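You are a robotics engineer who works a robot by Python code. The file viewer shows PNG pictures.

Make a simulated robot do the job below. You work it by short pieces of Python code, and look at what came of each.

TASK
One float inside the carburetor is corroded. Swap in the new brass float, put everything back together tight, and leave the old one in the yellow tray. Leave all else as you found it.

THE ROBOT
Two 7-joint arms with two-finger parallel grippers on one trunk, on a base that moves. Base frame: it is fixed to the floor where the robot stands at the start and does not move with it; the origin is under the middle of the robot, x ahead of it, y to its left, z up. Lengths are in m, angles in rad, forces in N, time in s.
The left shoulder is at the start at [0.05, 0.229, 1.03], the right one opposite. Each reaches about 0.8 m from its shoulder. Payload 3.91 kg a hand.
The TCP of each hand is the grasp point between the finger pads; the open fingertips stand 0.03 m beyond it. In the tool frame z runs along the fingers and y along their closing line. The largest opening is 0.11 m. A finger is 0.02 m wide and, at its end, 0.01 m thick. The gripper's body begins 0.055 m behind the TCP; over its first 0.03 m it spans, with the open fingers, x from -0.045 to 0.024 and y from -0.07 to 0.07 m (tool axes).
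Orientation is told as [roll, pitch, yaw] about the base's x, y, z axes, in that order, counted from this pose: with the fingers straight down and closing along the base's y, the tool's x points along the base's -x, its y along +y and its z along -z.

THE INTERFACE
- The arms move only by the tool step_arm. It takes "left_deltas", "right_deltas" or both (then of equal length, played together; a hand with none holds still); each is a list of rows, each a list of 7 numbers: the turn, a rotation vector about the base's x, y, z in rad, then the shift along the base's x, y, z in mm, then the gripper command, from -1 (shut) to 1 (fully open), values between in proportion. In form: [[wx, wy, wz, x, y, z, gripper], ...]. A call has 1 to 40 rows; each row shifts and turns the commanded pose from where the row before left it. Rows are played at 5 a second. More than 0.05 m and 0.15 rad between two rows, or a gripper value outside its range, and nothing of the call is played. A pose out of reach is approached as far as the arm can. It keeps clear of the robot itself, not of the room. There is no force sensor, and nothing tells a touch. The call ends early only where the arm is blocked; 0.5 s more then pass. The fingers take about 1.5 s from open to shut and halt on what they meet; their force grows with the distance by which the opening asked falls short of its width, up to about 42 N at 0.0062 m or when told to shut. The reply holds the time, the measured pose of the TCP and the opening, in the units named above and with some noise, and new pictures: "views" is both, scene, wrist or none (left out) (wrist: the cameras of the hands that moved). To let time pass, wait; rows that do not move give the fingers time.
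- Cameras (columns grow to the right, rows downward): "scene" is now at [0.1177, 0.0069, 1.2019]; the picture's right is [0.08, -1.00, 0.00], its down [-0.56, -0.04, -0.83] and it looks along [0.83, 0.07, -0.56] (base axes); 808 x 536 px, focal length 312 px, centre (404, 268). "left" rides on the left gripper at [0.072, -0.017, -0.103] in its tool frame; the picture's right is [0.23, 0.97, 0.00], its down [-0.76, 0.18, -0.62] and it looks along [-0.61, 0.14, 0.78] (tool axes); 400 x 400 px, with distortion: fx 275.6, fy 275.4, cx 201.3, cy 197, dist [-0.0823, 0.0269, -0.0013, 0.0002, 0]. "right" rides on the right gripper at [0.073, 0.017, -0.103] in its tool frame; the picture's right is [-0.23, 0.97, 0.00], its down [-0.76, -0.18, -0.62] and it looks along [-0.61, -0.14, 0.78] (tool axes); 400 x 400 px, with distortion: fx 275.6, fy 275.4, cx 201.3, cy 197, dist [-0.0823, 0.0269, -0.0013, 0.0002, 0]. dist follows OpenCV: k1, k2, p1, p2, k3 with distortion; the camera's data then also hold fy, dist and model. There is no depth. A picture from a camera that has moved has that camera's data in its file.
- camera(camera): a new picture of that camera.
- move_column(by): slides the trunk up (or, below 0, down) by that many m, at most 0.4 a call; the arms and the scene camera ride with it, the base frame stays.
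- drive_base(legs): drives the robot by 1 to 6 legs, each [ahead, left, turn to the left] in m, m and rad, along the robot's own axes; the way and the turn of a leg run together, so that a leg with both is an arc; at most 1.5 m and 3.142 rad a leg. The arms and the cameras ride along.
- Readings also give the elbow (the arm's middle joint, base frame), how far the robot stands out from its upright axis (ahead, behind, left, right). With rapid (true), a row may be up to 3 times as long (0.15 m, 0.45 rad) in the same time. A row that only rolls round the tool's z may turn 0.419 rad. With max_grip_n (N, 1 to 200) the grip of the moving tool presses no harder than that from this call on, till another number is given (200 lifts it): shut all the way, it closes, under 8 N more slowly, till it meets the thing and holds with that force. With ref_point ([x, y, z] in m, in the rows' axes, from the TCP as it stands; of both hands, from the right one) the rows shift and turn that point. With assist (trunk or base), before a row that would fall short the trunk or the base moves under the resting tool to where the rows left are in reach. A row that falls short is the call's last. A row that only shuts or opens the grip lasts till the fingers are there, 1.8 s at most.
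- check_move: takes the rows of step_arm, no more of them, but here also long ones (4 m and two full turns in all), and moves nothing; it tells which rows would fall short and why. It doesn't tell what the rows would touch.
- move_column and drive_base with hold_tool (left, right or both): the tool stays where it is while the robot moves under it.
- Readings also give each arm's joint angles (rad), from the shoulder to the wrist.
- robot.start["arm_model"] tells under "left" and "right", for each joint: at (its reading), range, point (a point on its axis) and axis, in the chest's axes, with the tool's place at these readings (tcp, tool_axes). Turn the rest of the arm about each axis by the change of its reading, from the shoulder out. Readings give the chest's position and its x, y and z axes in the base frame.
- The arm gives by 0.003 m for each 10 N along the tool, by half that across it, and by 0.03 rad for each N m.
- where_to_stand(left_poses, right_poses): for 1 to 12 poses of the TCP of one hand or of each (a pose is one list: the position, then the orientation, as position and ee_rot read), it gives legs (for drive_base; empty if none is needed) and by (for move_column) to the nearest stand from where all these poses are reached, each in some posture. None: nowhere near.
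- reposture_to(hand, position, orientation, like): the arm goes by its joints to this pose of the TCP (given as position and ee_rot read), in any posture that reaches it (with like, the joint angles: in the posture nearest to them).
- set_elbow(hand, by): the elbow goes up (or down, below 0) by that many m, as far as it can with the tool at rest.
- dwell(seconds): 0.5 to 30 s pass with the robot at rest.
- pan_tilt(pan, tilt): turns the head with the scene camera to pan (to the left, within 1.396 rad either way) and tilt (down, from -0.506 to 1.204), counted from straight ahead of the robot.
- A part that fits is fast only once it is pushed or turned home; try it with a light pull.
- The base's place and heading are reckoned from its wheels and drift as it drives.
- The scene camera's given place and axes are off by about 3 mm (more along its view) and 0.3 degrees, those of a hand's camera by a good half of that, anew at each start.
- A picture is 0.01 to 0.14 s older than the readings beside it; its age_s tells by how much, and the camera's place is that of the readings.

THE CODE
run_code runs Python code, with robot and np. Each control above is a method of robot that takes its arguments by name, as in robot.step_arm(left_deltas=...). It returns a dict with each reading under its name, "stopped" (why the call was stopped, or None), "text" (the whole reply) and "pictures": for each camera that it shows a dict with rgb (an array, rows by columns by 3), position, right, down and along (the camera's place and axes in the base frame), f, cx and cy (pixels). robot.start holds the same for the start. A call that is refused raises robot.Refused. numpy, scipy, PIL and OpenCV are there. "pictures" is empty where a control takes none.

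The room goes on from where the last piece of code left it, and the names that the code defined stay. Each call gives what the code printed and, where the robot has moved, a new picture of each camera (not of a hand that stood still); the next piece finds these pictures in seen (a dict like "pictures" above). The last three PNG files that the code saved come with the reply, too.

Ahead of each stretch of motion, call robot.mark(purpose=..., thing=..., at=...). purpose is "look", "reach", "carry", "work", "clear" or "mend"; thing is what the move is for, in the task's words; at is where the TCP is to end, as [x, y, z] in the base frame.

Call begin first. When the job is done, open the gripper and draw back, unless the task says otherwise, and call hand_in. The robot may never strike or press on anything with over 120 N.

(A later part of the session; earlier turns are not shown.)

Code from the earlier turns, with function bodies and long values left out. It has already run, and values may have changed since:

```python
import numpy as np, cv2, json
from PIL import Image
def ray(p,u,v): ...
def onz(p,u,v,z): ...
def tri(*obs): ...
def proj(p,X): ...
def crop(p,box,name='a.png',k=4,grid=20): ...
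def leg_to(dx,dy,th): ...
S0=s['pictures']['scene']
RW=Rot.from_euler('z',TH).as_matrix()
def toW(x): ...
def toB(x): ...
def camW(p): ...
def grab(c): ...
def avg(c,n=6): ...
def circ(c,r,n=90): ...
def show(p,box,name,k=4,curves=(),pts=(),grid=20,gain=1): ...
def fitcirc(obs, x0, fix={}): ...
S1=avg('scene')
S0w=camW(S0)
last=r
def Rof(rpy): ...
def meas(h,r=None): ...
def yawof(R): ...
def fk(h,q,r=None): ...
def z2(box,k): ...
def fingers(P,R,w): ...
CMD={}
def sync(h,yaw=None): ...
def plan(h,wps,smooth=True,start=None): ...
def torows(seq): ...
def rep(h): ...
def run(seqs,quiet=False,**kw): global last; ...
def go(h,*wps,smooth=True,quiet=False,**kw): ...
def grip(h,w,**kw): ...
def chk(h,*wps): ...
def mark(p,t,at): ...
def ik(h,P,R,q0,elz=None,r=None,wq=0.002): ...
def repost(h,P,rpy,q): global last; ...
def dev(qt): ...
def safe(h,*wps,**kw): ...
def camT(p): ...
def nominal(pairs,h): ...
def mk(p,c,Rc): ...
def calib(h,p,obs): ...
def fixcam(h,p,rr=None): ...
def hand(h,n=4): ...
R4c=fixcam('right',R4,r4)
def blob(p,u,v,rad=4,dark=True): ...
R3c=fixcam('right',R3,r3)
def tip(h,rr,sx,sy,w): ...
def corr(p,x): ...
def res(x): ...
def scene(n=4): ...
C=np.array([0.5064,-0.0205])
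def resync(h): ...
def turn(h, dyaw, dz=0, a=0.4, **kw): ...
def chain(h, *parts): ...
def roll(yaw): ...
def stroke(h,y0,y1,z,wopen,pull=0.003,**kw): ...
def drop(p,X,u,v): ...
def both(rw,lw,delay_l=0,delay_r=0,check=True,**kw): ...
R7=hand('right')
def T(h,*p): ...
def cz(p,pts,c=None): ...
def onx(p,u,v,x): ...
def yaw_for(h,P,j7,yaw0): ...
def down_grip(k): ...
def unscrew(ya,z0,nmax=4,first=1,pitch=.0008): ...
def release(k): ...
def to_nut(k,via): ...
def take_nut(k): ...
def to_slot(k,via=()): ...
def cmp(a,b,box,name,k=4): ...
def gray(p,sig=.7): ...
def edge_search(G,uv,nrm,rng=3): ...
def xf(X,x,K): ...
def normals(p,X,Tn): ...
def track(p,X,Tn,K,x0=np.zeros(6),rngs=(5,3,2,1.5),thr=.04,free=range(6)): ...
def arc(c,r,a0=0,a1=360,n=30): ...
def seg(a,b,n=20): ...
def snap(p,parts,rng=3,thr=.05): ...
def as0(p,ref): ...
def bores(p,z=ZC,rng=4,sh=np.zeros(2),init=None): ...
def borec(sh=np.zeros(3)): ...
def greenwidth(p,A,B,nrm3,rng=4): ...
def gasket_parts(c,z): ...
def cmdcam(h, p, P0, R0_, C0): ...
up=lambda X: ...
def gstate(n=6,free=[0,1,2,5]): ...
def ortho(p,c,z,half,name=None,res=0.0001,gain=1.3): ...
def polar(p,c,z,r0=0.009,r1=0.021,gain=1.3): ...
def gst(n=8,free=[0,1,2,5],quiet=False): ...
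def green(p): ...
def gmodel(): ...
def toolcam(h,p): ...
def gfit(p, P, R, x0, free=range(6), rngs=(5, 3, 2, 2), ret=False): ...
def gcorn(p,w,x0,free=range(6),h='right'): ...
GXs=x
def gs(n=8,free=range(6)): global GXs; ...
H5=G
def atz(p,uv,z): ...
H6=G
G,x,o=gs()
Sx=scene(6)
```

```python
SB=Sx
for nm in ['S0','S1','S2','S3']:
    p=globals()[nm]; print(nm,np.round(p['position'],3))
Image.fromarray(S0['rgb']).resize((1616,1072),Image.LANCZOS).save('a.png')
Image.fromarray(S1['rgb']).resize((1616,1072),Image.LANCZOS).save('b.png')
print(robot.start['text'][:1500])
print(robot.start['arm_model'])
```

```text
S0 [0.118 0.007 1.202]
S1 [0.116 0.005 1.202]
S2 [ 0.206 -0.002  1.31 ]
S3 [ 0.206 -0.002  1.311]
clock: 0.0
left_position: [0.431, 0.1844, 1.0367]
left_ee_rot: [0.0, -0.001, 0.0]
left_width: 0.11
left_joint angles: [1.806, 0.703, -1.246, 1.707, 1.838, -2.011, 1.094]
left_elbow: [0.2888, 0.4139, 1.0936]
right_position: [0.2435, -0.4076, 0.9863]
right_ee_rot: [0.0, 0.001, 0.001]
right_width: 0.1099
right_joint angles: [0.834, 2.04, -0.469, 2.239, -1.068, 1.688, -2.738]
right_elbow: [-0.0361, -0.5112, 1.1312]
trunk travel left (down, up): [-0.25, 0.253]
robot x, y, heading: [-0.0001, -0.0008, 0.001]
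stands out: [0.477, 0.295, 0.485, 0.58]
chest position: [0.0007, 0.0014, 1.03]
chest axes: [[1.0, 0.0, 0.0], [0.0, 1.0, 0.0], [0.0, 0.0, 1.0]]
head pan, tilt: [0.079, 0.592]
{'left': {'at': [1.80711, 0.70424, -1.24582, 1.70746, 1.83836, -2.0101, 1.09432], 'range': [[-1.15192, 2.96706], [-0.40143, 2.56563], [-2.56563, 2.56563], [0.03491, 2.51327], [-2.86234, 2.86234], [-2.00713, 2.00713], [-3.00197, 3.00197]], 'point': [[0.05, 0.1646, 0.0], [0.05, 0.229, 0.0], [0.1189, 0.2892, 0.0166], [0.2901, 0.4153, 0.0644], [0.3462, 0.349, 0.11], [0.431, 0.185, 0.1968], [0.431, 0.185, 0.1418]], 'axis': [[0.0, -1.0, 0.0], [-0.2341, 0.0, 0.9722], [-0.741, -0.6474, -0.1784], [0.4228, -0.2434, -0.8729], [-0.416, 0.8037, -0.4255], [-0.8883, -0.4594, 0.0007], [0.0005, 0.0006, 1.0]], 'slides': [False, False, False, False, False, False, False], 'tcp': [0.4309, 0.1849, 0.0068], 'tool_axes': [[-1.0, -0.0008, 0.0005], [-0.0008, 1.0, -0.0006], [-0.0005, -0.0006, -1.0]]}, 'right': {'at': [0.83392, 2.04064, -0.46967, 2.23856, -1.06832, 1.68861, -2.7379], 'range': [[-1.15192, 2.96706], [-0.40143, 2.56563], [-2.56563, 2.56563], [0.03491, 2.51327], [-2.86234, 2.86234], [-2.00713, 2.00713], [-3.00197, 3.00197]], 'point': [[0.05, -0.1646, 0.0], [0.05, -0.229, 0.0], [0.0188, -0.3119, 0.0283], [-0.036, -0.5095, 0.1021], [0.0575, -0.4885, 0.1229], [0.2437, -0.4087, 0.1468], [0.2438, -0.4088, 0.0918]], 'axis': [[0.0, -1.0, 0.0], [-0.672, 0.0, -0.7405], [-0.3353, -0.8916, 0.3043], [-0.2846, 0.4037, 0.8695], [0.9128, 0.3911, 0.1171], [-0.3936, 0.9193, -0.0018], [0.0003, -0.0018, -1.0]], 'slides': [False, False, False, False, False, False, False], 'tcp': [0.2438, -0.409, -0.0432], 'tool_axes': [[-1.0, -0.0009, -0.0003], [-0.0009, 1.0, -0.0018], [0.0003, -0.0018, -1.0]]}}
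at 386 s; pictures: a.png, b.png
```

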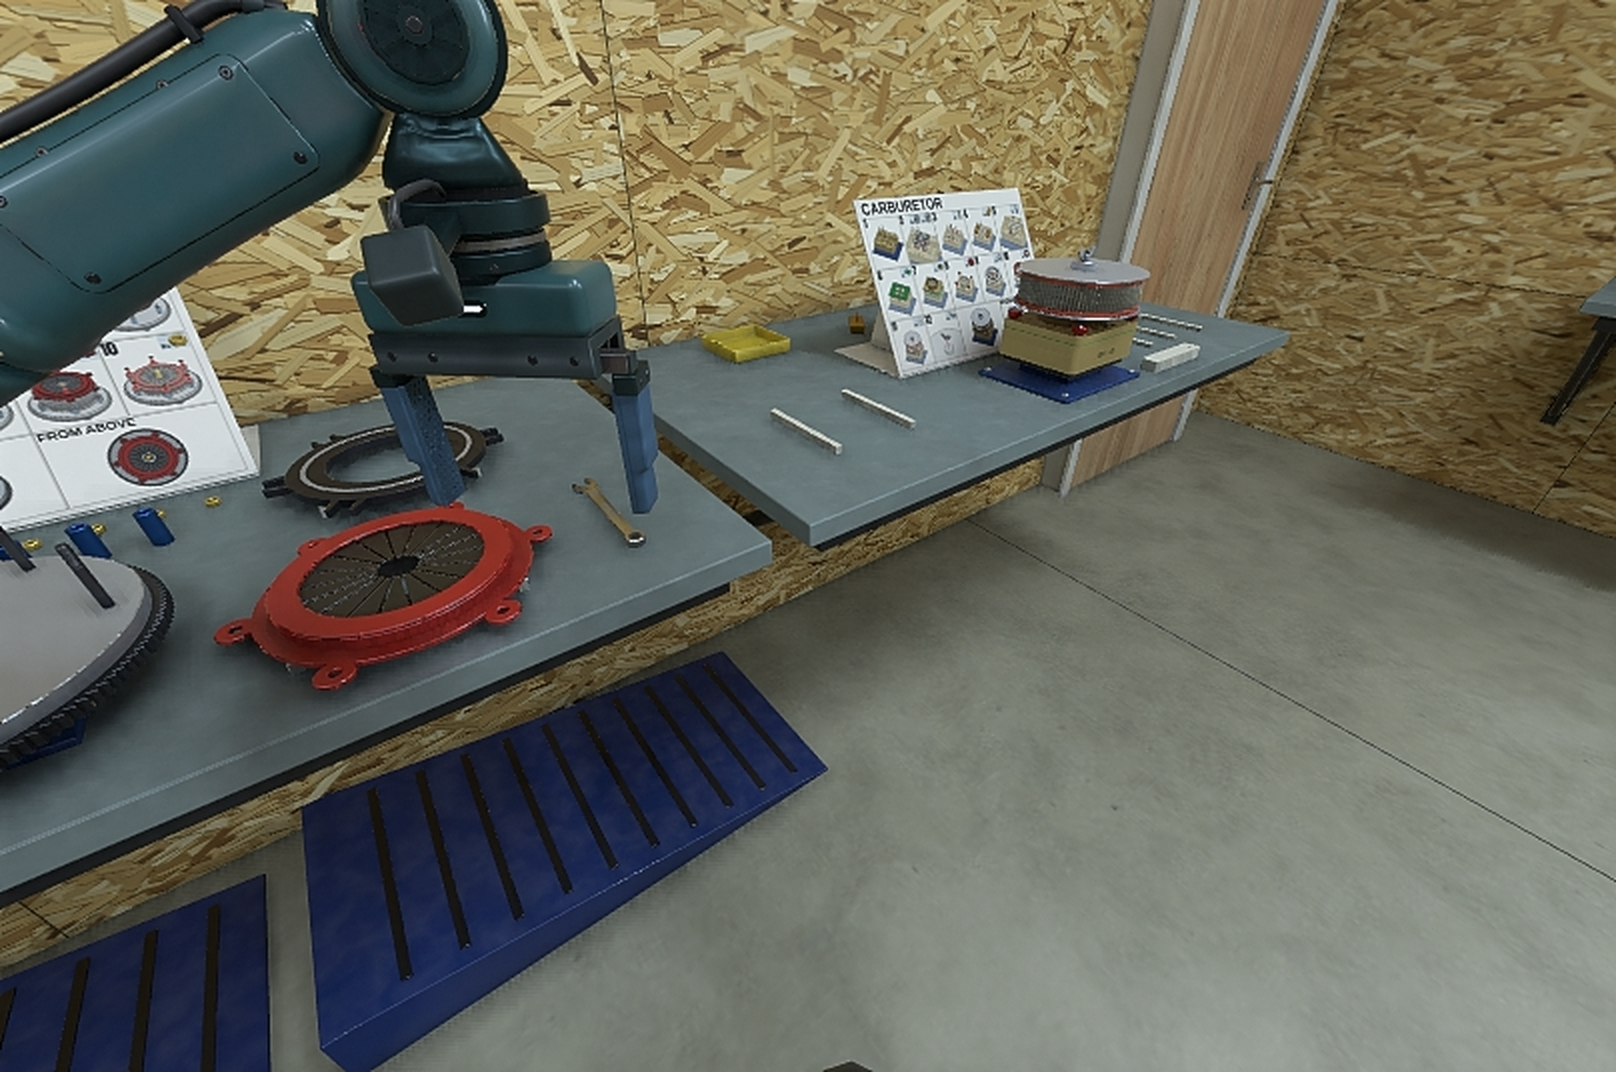

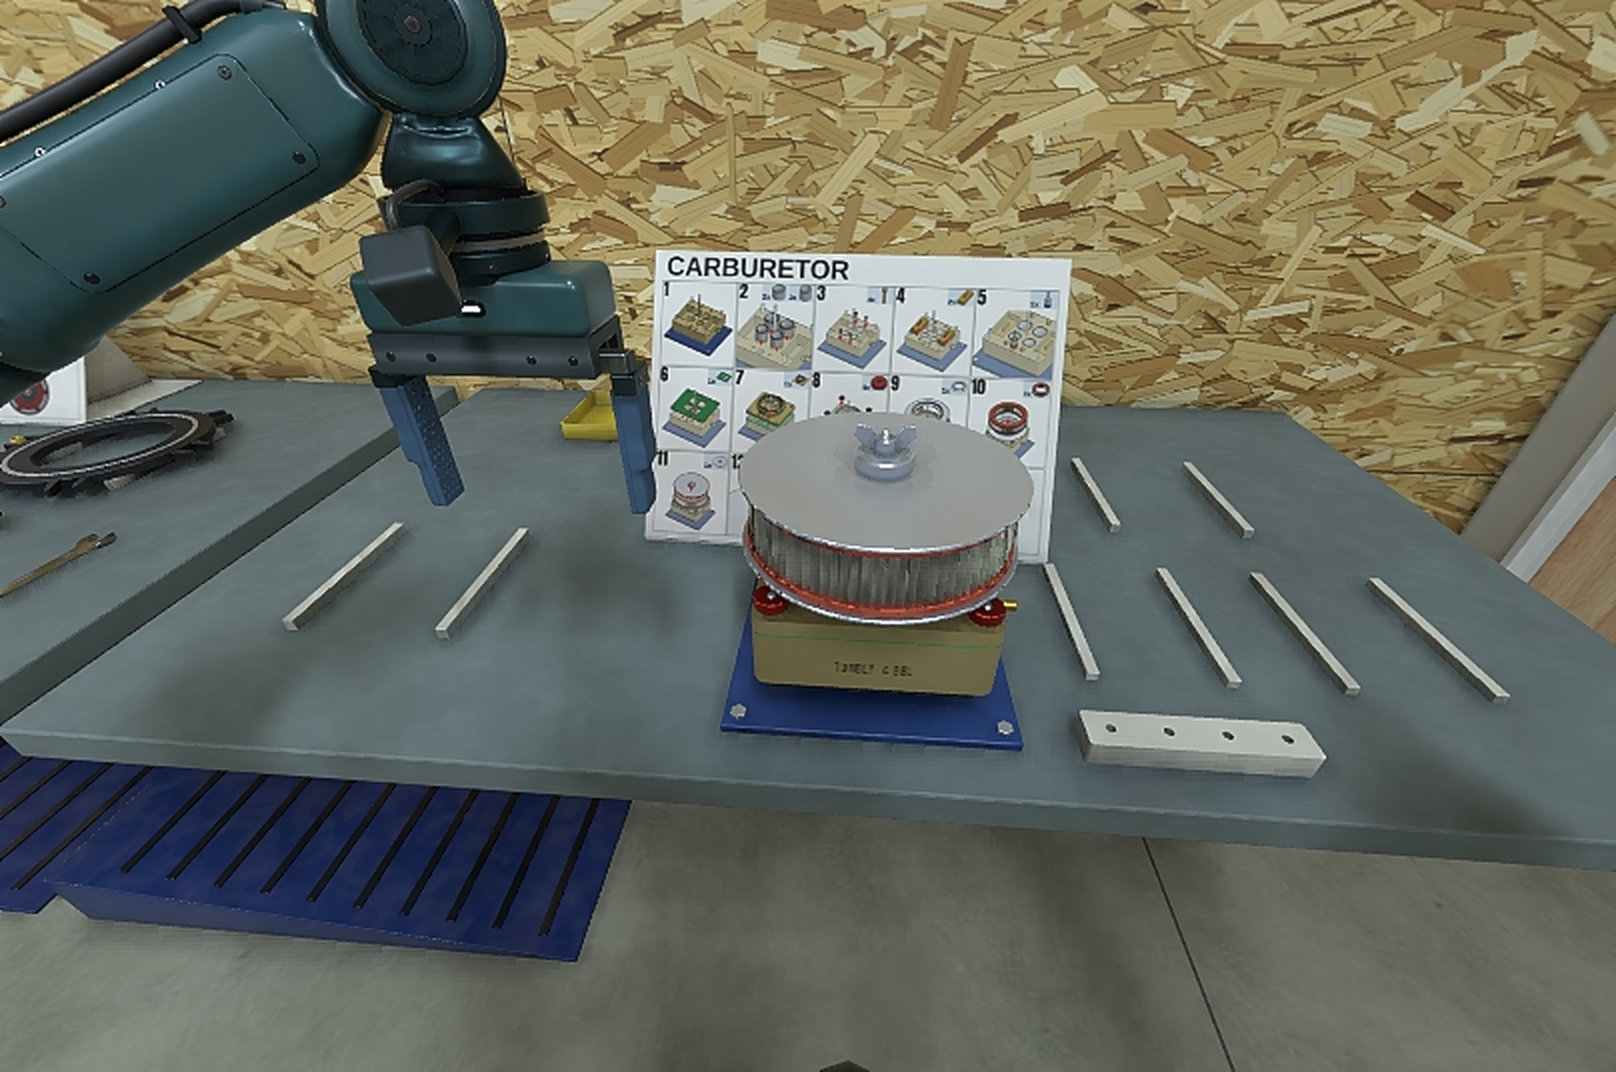

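```python
print(np.round(S0w['position'],3), np.round(toW(S0['position']),3))
def Wcam(p):
    q=dict(p); q['position']=toW(p['position'])
    for k in('right','down','along'): q[k]=RW.T@np.array(p[k])
    return q
A=S0w
for nm,uv,z in (('ramp near-right',(413.5,385),0),('ramp far-right',(361,326),0),('ramp near-left bottom',(173,535),0),('float',(428,165),.82),('card foot back-left',(418,176),.82),('card foot front-left',(450,188),.82),('tray FL',(369,181),.82),('tray FR',(395,175.5),.82),('tray BL',(352,175),.82),('bench corner',(404.5,263),.82)):
    print(nm,np.round(atz(A,uv,z),3))
show(A,(340,130,480,210),'a.png',8,grid=10)
names=['Cy0','Cy6','Cy7','CovRel','G0','R9','Rk','L10','R7','Rn','Cw0','Cx0']
im=np.vstack([np.hstack([globals()[n]['rgb'] for n in names[i:i+4]]) for i in (0,4,8)])
Image.fromarray(im.astype(np.uint8)).save('b.png')
```

```text
[-0.108  0.995  1.202] [-0.108  0.995  1.202]
ramp near-right [0.563 0.455 0.   ]
ramp far-right [1.022 0.461 0.   ]
ramp near-left bottom [0.576 1.365 0.   ]
float [0.937 0.108 0.82 ]
card foot back-left [0.843 0.237 0.82 ]
card foot front-left [0.669 0.229 0.82 ]
tray FL [0.904 0.422 0.82 ]
tray FR [0.901 0.306 0.82 ]
tray BL [1.006 0.439 0.82 ]
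bench corner [0.368 0.648 0.82 ]
at 386 s; pictures: a.png, b.png
```

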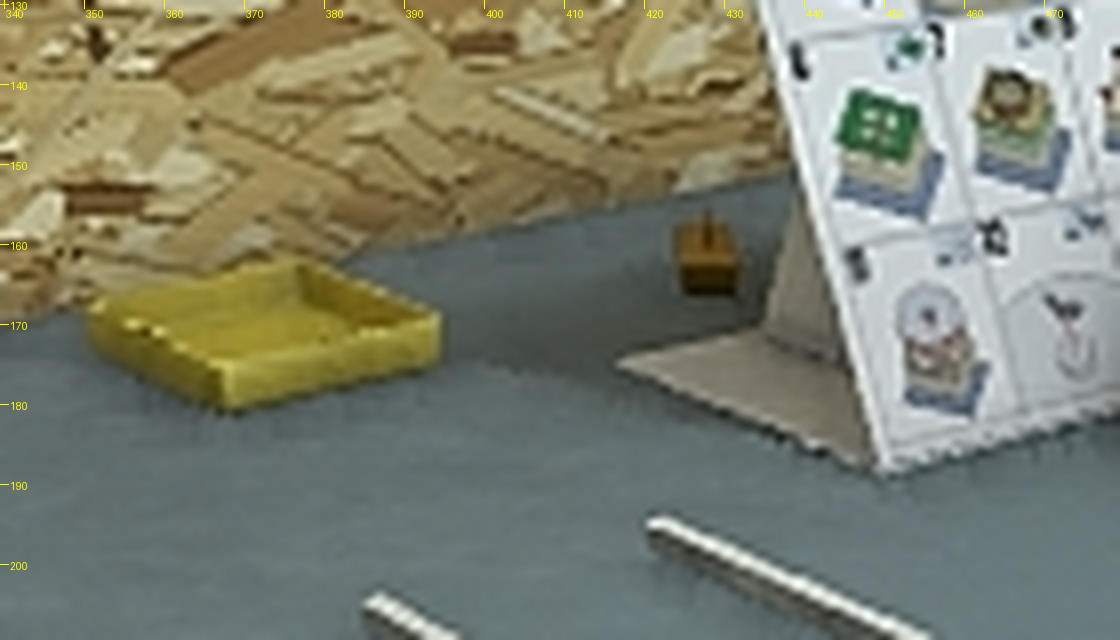

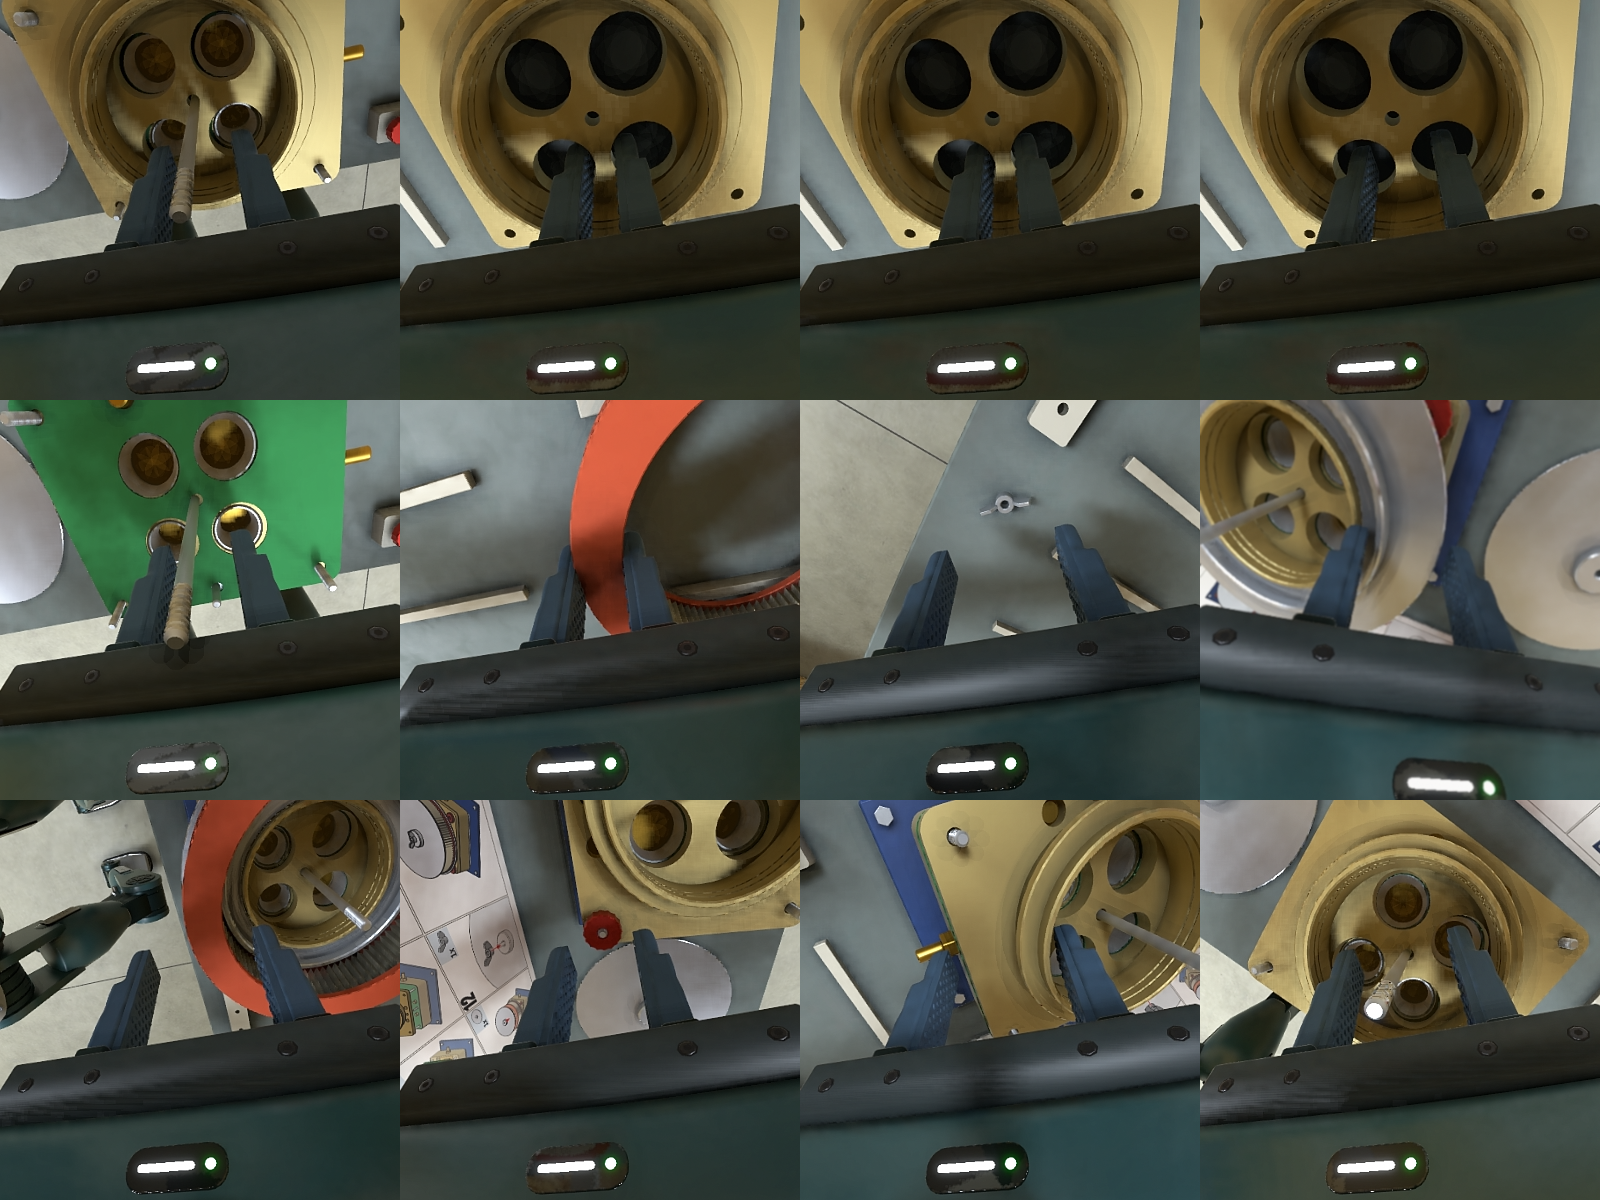

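```python
names=[k for k,v in globals().items() if isinstance(v,dict) and 'rgb' in v and v['rgb'].shape[0]==400]
extra=[(k,kk,vv) for k,v in globals().items() if isinstance(v,dict) and 'rgb' not in v for kk,vv in v.items() if isinstance(vv,dict) and 'rgb' in vv and vv['rgb'].shape[0]==400]
allp=[(n,globals()[n]) for n in names]+[(f'{k}[{kk}]',vv) for k,kk,vv in extra]
sel=[]
for n,p in allp:
    try:
        uv=proj(p,np.array([[0.15,-0.12,0.80],[0.15,0.12,0.8],[0.2,0,0.6]]))
        d=(np.array([0.15,0,.8])-p['position'])@p['along']
        if d>0 and ((uv>0)&(uv<[400,260])).all(1).any(): sel.append((n,p)); print(n,np.round(p['position'],3),np.round(uv).tolist())
    except Exception as e: pass
print(len(allp))
Image.fromarray(np.hstack([(255*(p['rgb']/255.)**.6).astype(np.uint8) for n,p in sel[:4]])).save('a.png') if sel else None
show(R7,(0,0,250,300),'b.png',4,gain=1.7)
```

```text
R3 [ 0.518 -0.154  1.206] [[356.0, 166.0], [259.0, 239.0], [267.0, 144.0]]
R4 [ 0.472 -0.324  1.243] [[379.0, 134.0], [336.0, 229.0], [303.0, 141.0]]
R5 [ 0.506 -0.093  1.177] [[532.0, -38.0], [415.0, 158.0], [356.0, 51.0]]
R5c [ 0.508 -0.094  1.179] [[532.0, -36.0], [415.0, 158.0], [358.0, 52.0]]
R4c [ 0.473 -0.325  1.245] [[379.0, 135.0], [336.0, 229.0], [304.0, 142.0]]
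R3c [ 0.52  -0.153  1.205] [[357.0, 166.0], [259.0, 240.0], [267.0, 144.0]]
Ra [ 0.509 -0.098  1.145] [[570.0, -37.0], [428.0, 171.0], [366.0, 58.0]]
Rb [ 0.578 -0.046  1.147] [[319.0, 241.0], [198.0, 268.0], [239.0, 177.0]]
R7 [0.437 0.052 1.153] [[48.0, 173.0], [-76.0, -11.0], [84.0, 56.0]]
R8 [0.439 0.054 1.103] [[33.0, 193.0], [-123.0, -11.0], [75.0, 63.0]]
FilGrip [0.438 0.054 1.103] [[33.0, 193.0], [-124.0, -11.0], [74.0, 63.0]]
N0 [ 0.459 -0.166  1.056] [[493.0, 116.0], [367.0, 264.0], [326.0, 130.0]]
Cx0 [ 0.531 -0.017  1.088] [[126.0, 382.0], [-17.0, 293.0], [122.0, 251.0]]
Cx1 [ 0.531 -0.017  1.065] [[120.0, 396.0], [-31.0, 303.0], [117.0, 256.0]]
Cx2 [ 0.532 -0.017  1.064] [[119.0, 395.0], [-33.0, 301.0], [116.0, 255.0]]
Cx3 [ 0.531 -0.018  1.077] [[122.0, 385.0], [-24.0, 294.0], [119.0, 251.0]]
Cy0 [ 0.546 -0.037  1.08 ] [[309.0, 288.0], [167.0, 306.0], [224.0, 204.0]]
Cy1 [ 0.547 -0.036  1.05 ] [[315.0, 304.0], [165.0, 322.0], [226.0, 213.0]]
Cy2 [ 0.547 -0.036  1.049] [[315.0, 305.0], [165.0, 323.0], [226.0, 213.0]]
Cy3 [ 0.546 -0.036  1.062] [[313.0, 298.0], [166.0, 316.0], [225.0, 210.0]]
Cy4 [ 0.547 -0.036  1.154] [[297.0, 255.0], [171.0, 274.0], [223.0, 186.0]]
Cy5 [ 0.548 -0.037  1.189] [[292.0, 242.0], [173.0, 261.0], [222.0, 179.0]]
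G0 [ 0.547 -0.036  1.069] [[312.0, 293.0], [167.0, 312.0], [225.0, 207.0]]
G1 [ 0.55  -0.037  1.048] [[313.0, 298.0], [165.0, 316.0], [224.0, 207.0]]
G2 [ 0.548 -0.037  1.042] [[314.0, 301.0], [164.0, 319.0], [224.0, 209.0]]
G3 [ 0.548 -0.037  1.038] [[315.0, 303.0], [164.0, 322.0], [224.0, 210.0]]
G4 [ 0.548 -0.037  1.042] [[314.0, 301.0], [164.0, 320.0], [224.0, 209.0]]
G5 [ 0.548 -0.037  1.04 ] [[314.0, 302.0], [164.0, 320.0], [224.0, 209.0]]
G6 [ 0.548 -0.037  1.04 ] [[314.0, 302.0], [164.0, 320.0], [224.0, 209.0]]
G7 [ 0.548 -0.037  1.044] [[314.0, 300.0], [164.0, 318.0], [224.0, 208.0]]
G8 [ 0.547 -0.037  1.044] [[314.0, 299.0], [164.0, 318.0], [224.0, 207.0]]
G9 [ 0.547 -0.037  1.04 ] [[315.0, 301.0], [164.0, 320.0], [224.0, 209.0]]
Gn [ 0.547 -0.037  1.045] [[314.0, 298.0], [164.0, 317.0], [224.0, 207.0]]
99
at 386 s; pictures: a.png, b.png
```

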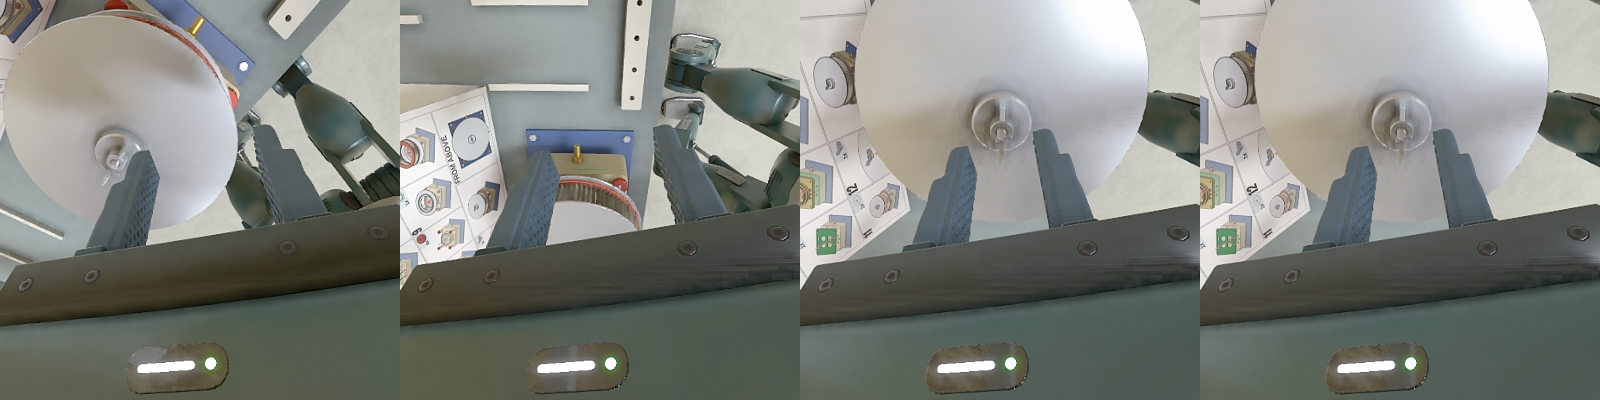

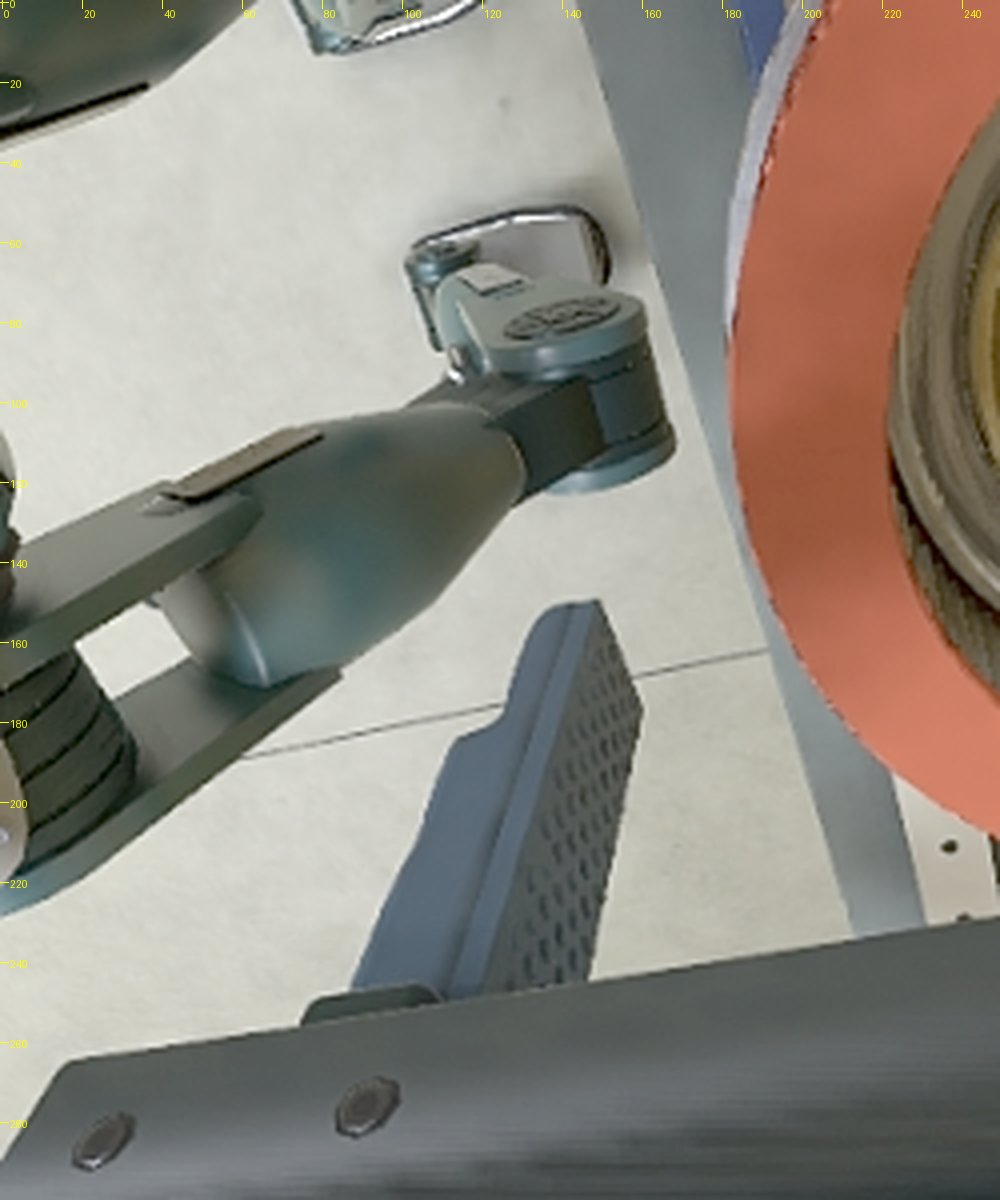

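```python
SB=scene(12)
show(SB,(355,275,395,335),'a.png',16,grid=5,gain=1.5)
show(SB,(430,275,470,335),'b.png',16,grid=5,gain=1.5)
show(S0w,(415,148,445,178),'c.png',30,grid=5,gain=1.4)
print(SB['position'])
for nm,uv in (('FLl',(366.0,286.3)),('FLr',(385.7,286.3)),('NLl',(362.0,327)),('NLr',(384,327)),('FRl',(437.3,286.4)),('FRr',(456.8,286.4)),('NRl',(440.5,327.4)),('NRr',(462.7,327.4))):
    print(nm,np.round((atz(SB,uv,0.904)-[C[0],C[1],0])*1000,1))
```

```text
[ 0.2081 -0.0052  1.342 ]
FLl [ 43.6  82.2 904. ]
FLr [ 43.5  47.2 904. ]
NLl [-39.   82.1 904. ]
NLr [-39.   46.8 904. ]
FRl [ 43.2 -44.4 904. ]
FRr [ 43.2 -79.  904. ]
NRl [-39.8 -43.6 904. ]
NRr [-39.8 -79.1 904. ]
at 386 s; pictures: a.png, b.png, c.png
```

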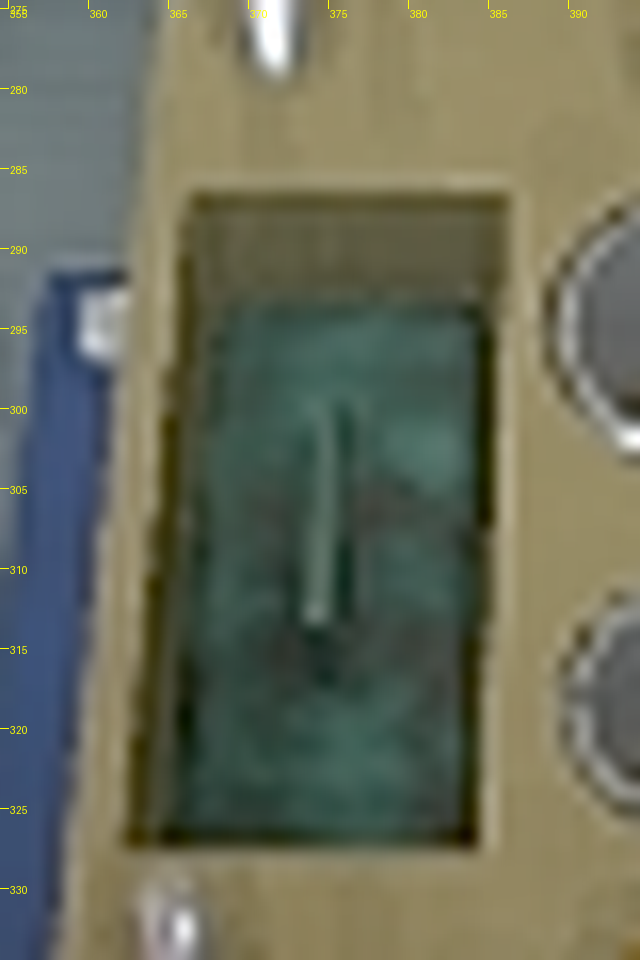

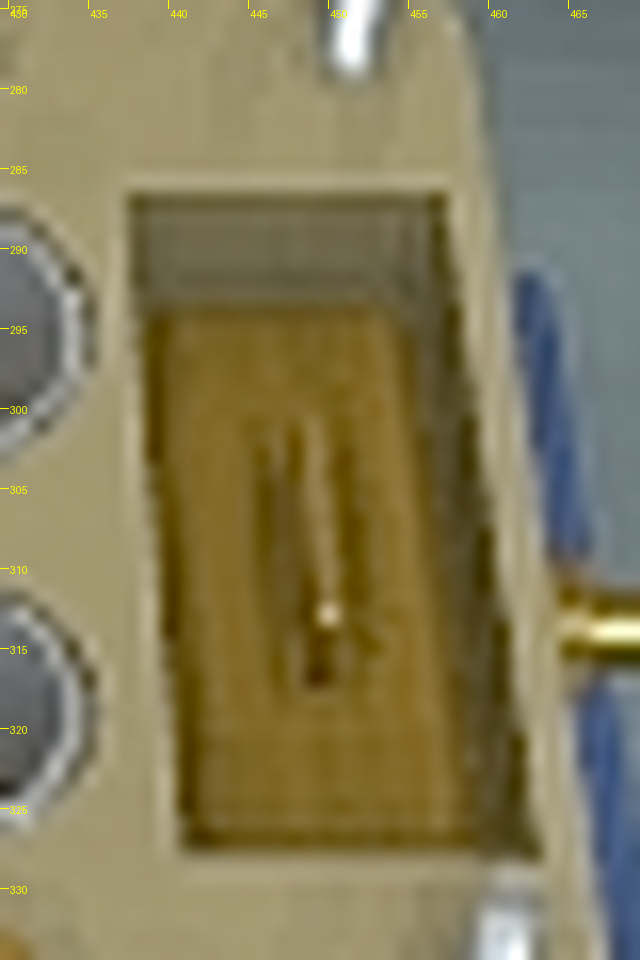

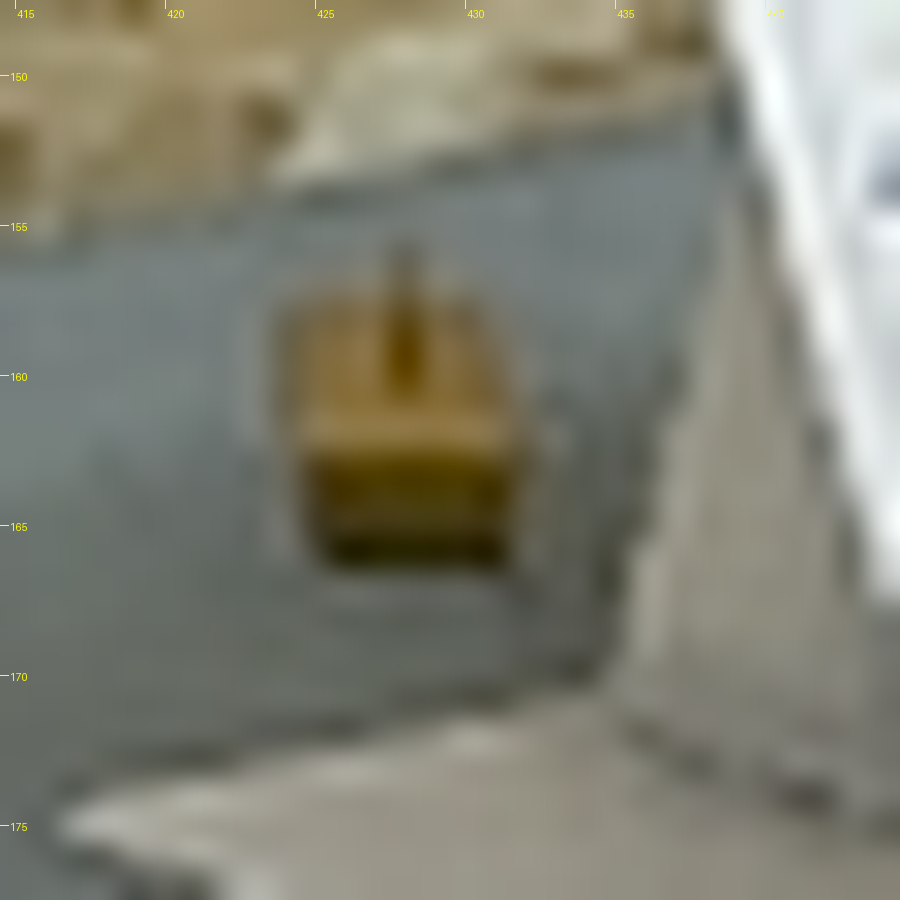

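```python
def atx(p,uv,x):
    o,d=ray(p,*uv); return o+d*(x-o[0])/d[0]
CB=np.array([C[0]+.002,C[1]+.0014,0])
for L in (.038,.040): print('float top',np.round(atx(SB,(376,293.0),CB[0]+L)-CB,4))
zt=0.888
b=atz(SB,(374.3,316.8),zt); print('tab near base',np.round(b-CB,4)); t=atx(SB,(373.8,313),b[0]); print('tab near top',np.round(t-CB,4)); print('tab far top',np.round(atz(SB,(374.4,299),t[2])-CB,4))
print('float sides',np.round(atz(SB,(366,315),zt)-CB,4),np.round(atz(SB,(383.3,315),zt)-CB,4),np.round(atz(SB,(440.3,315),zt)-CB,4),np.round(atz(SB,(456.5,315),zt)-CB,4))
# new float in S0
nb=atz(S0w,(427.6,166.1),.82); print('near bottom',nb); nt=atx(S0w,(427.5,162.0),nb[0]); print('near top',nt,'far top',atz(S0w,(426.6,156.8),nt[2]),'w',np.linalg.norm(atz(S0w,(423.8,162),nt[2])-atz(S0w,(431.2,162),nt[2])))
print('tab base near',atz(S0w,(427.5,160.2),nt[2]))
# frame check with rails seen in S0 and S1, card corners
show(S0w,(410,85,580,235),'a.png',6,grid=10)
show(SB,(280,110,520,285),'b.png',5,grid=10)
```

```text
float top [0.038  0.0638 0.8889]
float top [0.04   0.0641 0.8863]
tab near base [-0.0117  0.0639  0.888 ]
tab near top [-0.0117  0.0639  0.8997]
tab far top [0.017  0.0647 0.8997]
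float sides [-0.0081  0.0783  0.888 ] [-0.0081  0.0488  0.888 ] [-0.0082 -0.0487  0.888 ] [-0.0082 -0.0764  0.888 ]
near bottom [0.9252 0.1197 0.82  ]
near top [0.9252 0.1212 0.8374] far top [0.9927 0.0706 0.8374] w 0.031364637104705925
tab base near [0.947  0.1032 0.8374]
at 386 s; pictures: a.png, b.png
```

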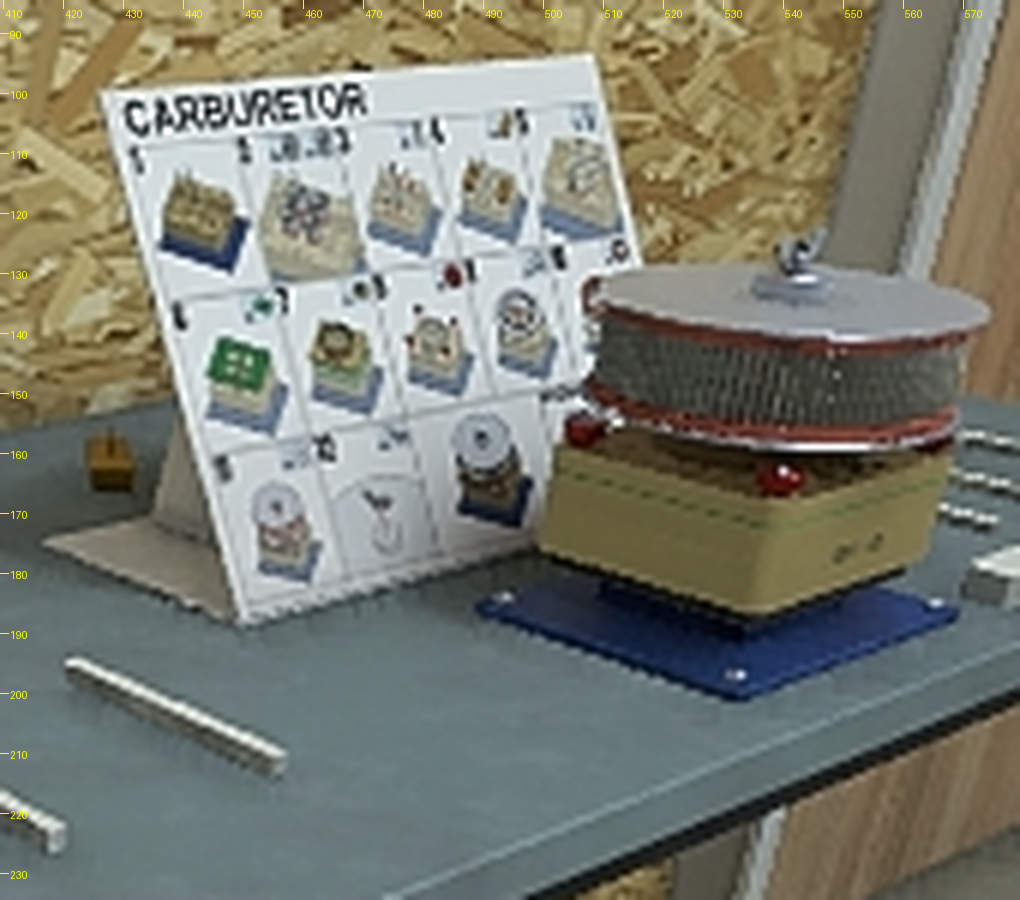

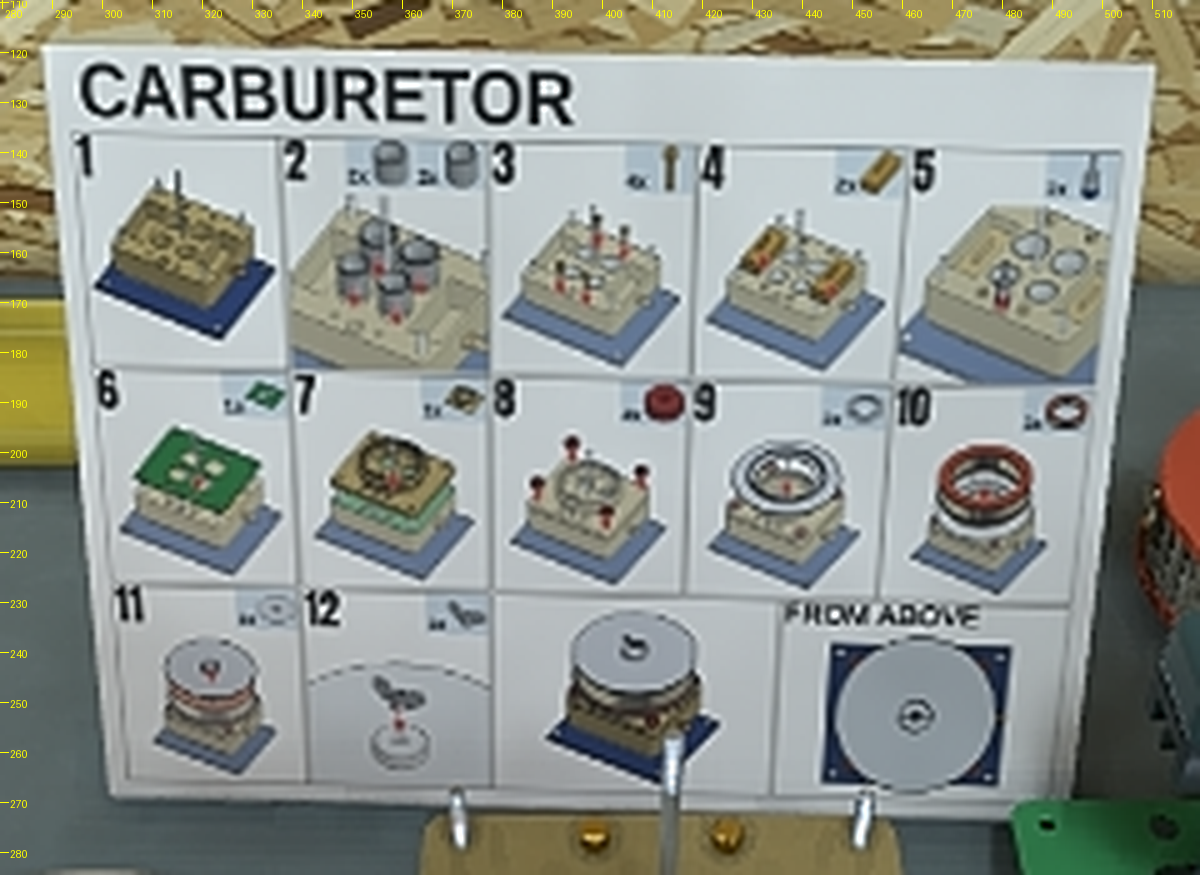

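```python
print('TL',tri((S0w,426.3,99.2),(SB,287.8,118)))
print('TR',tri((S0w,507.8,93.2),(SB,510,122)))
print('BL',tri((S0w,449.5,188),(SB,301.5,268.3)), atz(SB,(301.5,268.6),.82), atz(S0w,(449.5,188.3),.82))
print('knob',proj(S0w,np.array([[C[0],C[1],1.027],[C[0]-.062,C[1]+.072,.925],[C[0]+.062,C[1]+.072,.925]])))
print('bolt FL',atz(SB,(353.7,368.6),.83),atz(S0w,(531.5,196.3),.83)); print('bolt BL',atz(SB,(360.7,294),.83),atz(S0w,(493.2,183.5),.83))
show(SB,(235,155,310,215),'a.png',12,grid=5)
show(R4c,(220,0,400,240),'b.png',5,gain=1.8)
show(R3c,(220,20,400,240),'c.png',5,gain=1.8)
```

```text
TL (array([0.8268, 0.2198, 1.0827]), [0.0034, 0.0034])
TR (array([ 0.822 , -0.2098,  1.0791]), [0.0054, 0.0054])
BL (array([0.6728, 0.2251, 0.8161]), [0.0024, 0.0024]) [0.6654 0.2217 0.82  ] [0.6676 0.2324 0.82  ]
knob [[546.9768 123.8227]
 [542.9732 164.057 ]
 [510.852  155.8303]]
bolt FL [0.4305 0.0799 0.83  ] [0.4351 0.0886 0.83  ]
bolt BL [0.5879 0.0822 0.83  ] [0.592  0.0917 0.83  ]
at 386 s; pictures: a.png, b.png, c.png
```

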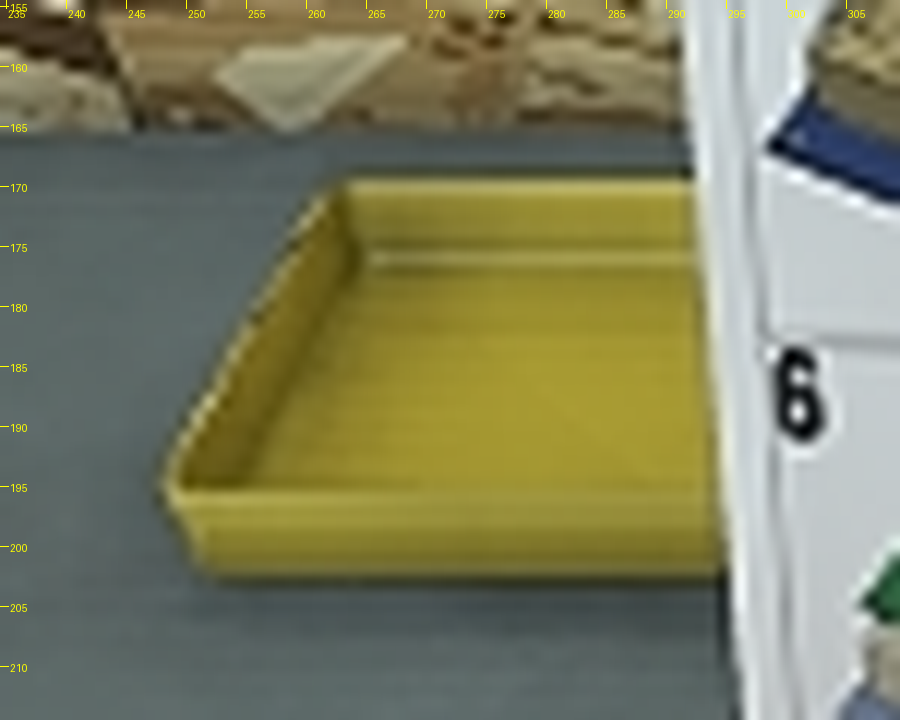

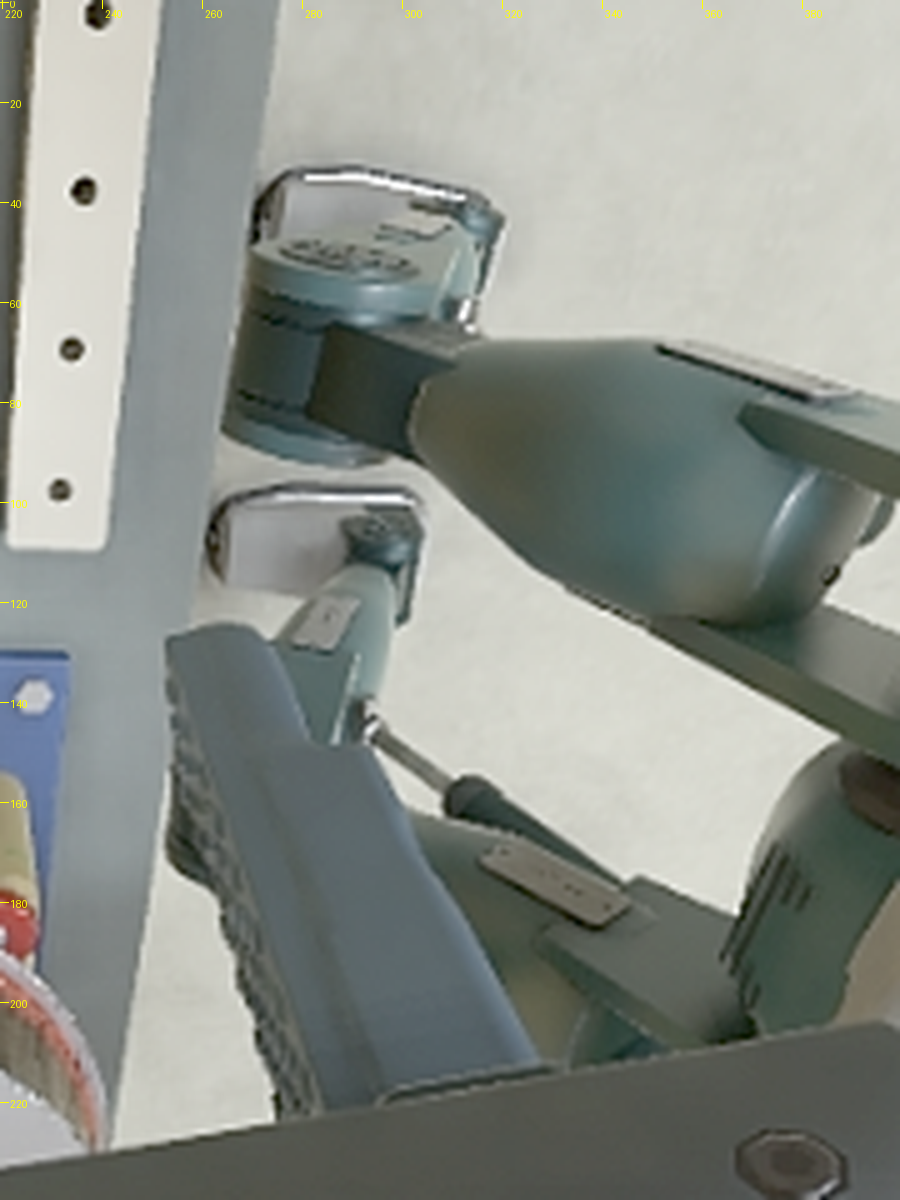

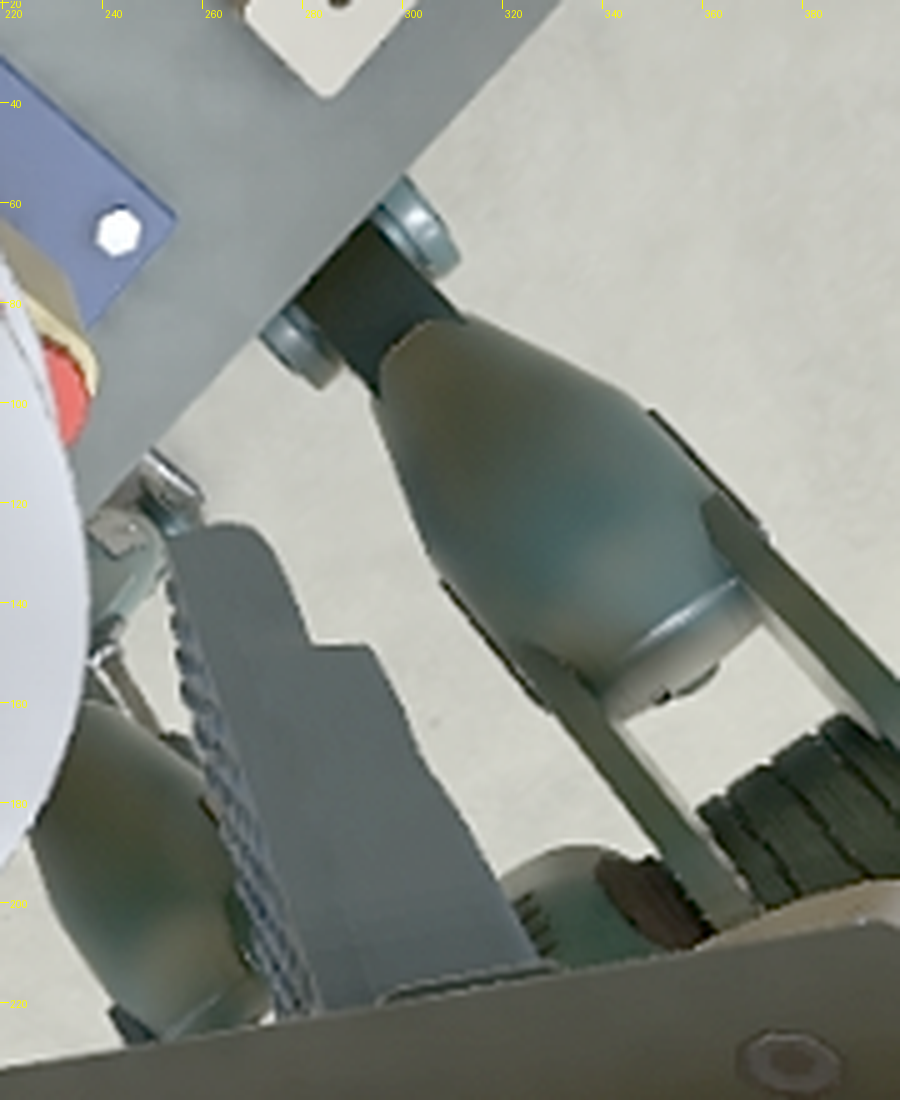

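```python
print('outer fork tip',tri((R4c,367.3,80.5),(R3c,360.5,119)))
print('inner fork tip',tri((R4c,348,125),(R3c,323.5,149),(R7,63,125)))
print('thigh low end',tri((R4c,301,83),(R3c,301,84.5),(R7,129,111)))
print('plate outer',tri((R4c,350.5,68.5),(R3c,349,101)))
print('pelvis vent',tri((R4c,370,180),(R3c,325,205)))
print('hip bellows inner front',tri((R3c,359,180),(R7,18,160)))
print('hip bellows outer front',tri((R3c,386,162),(R7,34,195)))
print('toe',atz(R4c,(269,44),0),atz(R4c,(260,107),0),'heel',atz(R4c,(320,43),0),atz(R4c,(304,100),0), 'foot outer',atz(R4c,(285,32),0),atz(R7,(140,50),0),atz(R7,(85,12),0))
print('tray',atz(SB,(251,202),.82),atx(SB,(247.7,195),0.89),atz(SB,(262,169),.842))
print('robot',toW(np.r_[last['robot x, y, heading'][:2],0]))
```

```text
outer fork tip (array([ 0.1346, -0.1802,  0.6785]), [0.0011, 0.0011])
inner fork tip (array([ 0.1468, -0.0885,  0.6892]), [0.0023, 0.0026, 0.001])
thigh low end (array([ 0.2254, -0.1385,  0.5513]), [0.0037, 0.0066, 0.0032])
plate outer (array([ 0.1499, -0.1898,  0.6245]), [0.0004, 0.0004])
pelvis vent (array([ 0.1456, -0.0375,  0.8254]), [0.0005, 0.0005])
hip bellows inner front (array([ 0.0857, -0.1018,  0.7652]), [0.0002, 0.0002])
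hip bellows outer front (array([ 0.0965, -0.1588,  0.7875]), [0.0048, 0.0048])
toe [ 0.1956 -0.1335  0.    ] [0.1943 0.1325 0.    ] heel [-0.0139 -0.1462  0.    ] [-0.0037  0.0923  0.    ] foot outer [ 0.1383 -0.1798  0.    ] [ 0.1639 -0.089   0.    ] [0.0151 0.0784 0.    ]
tray [0.9074 0.4118 0.82  ] [0.89   0.4018 0.8553] [1.0374 0.4131 0.842 ]
robot [0.0967 0.0009 0.    ]
at 386 s; pictures: none, as the robot has not moved
```

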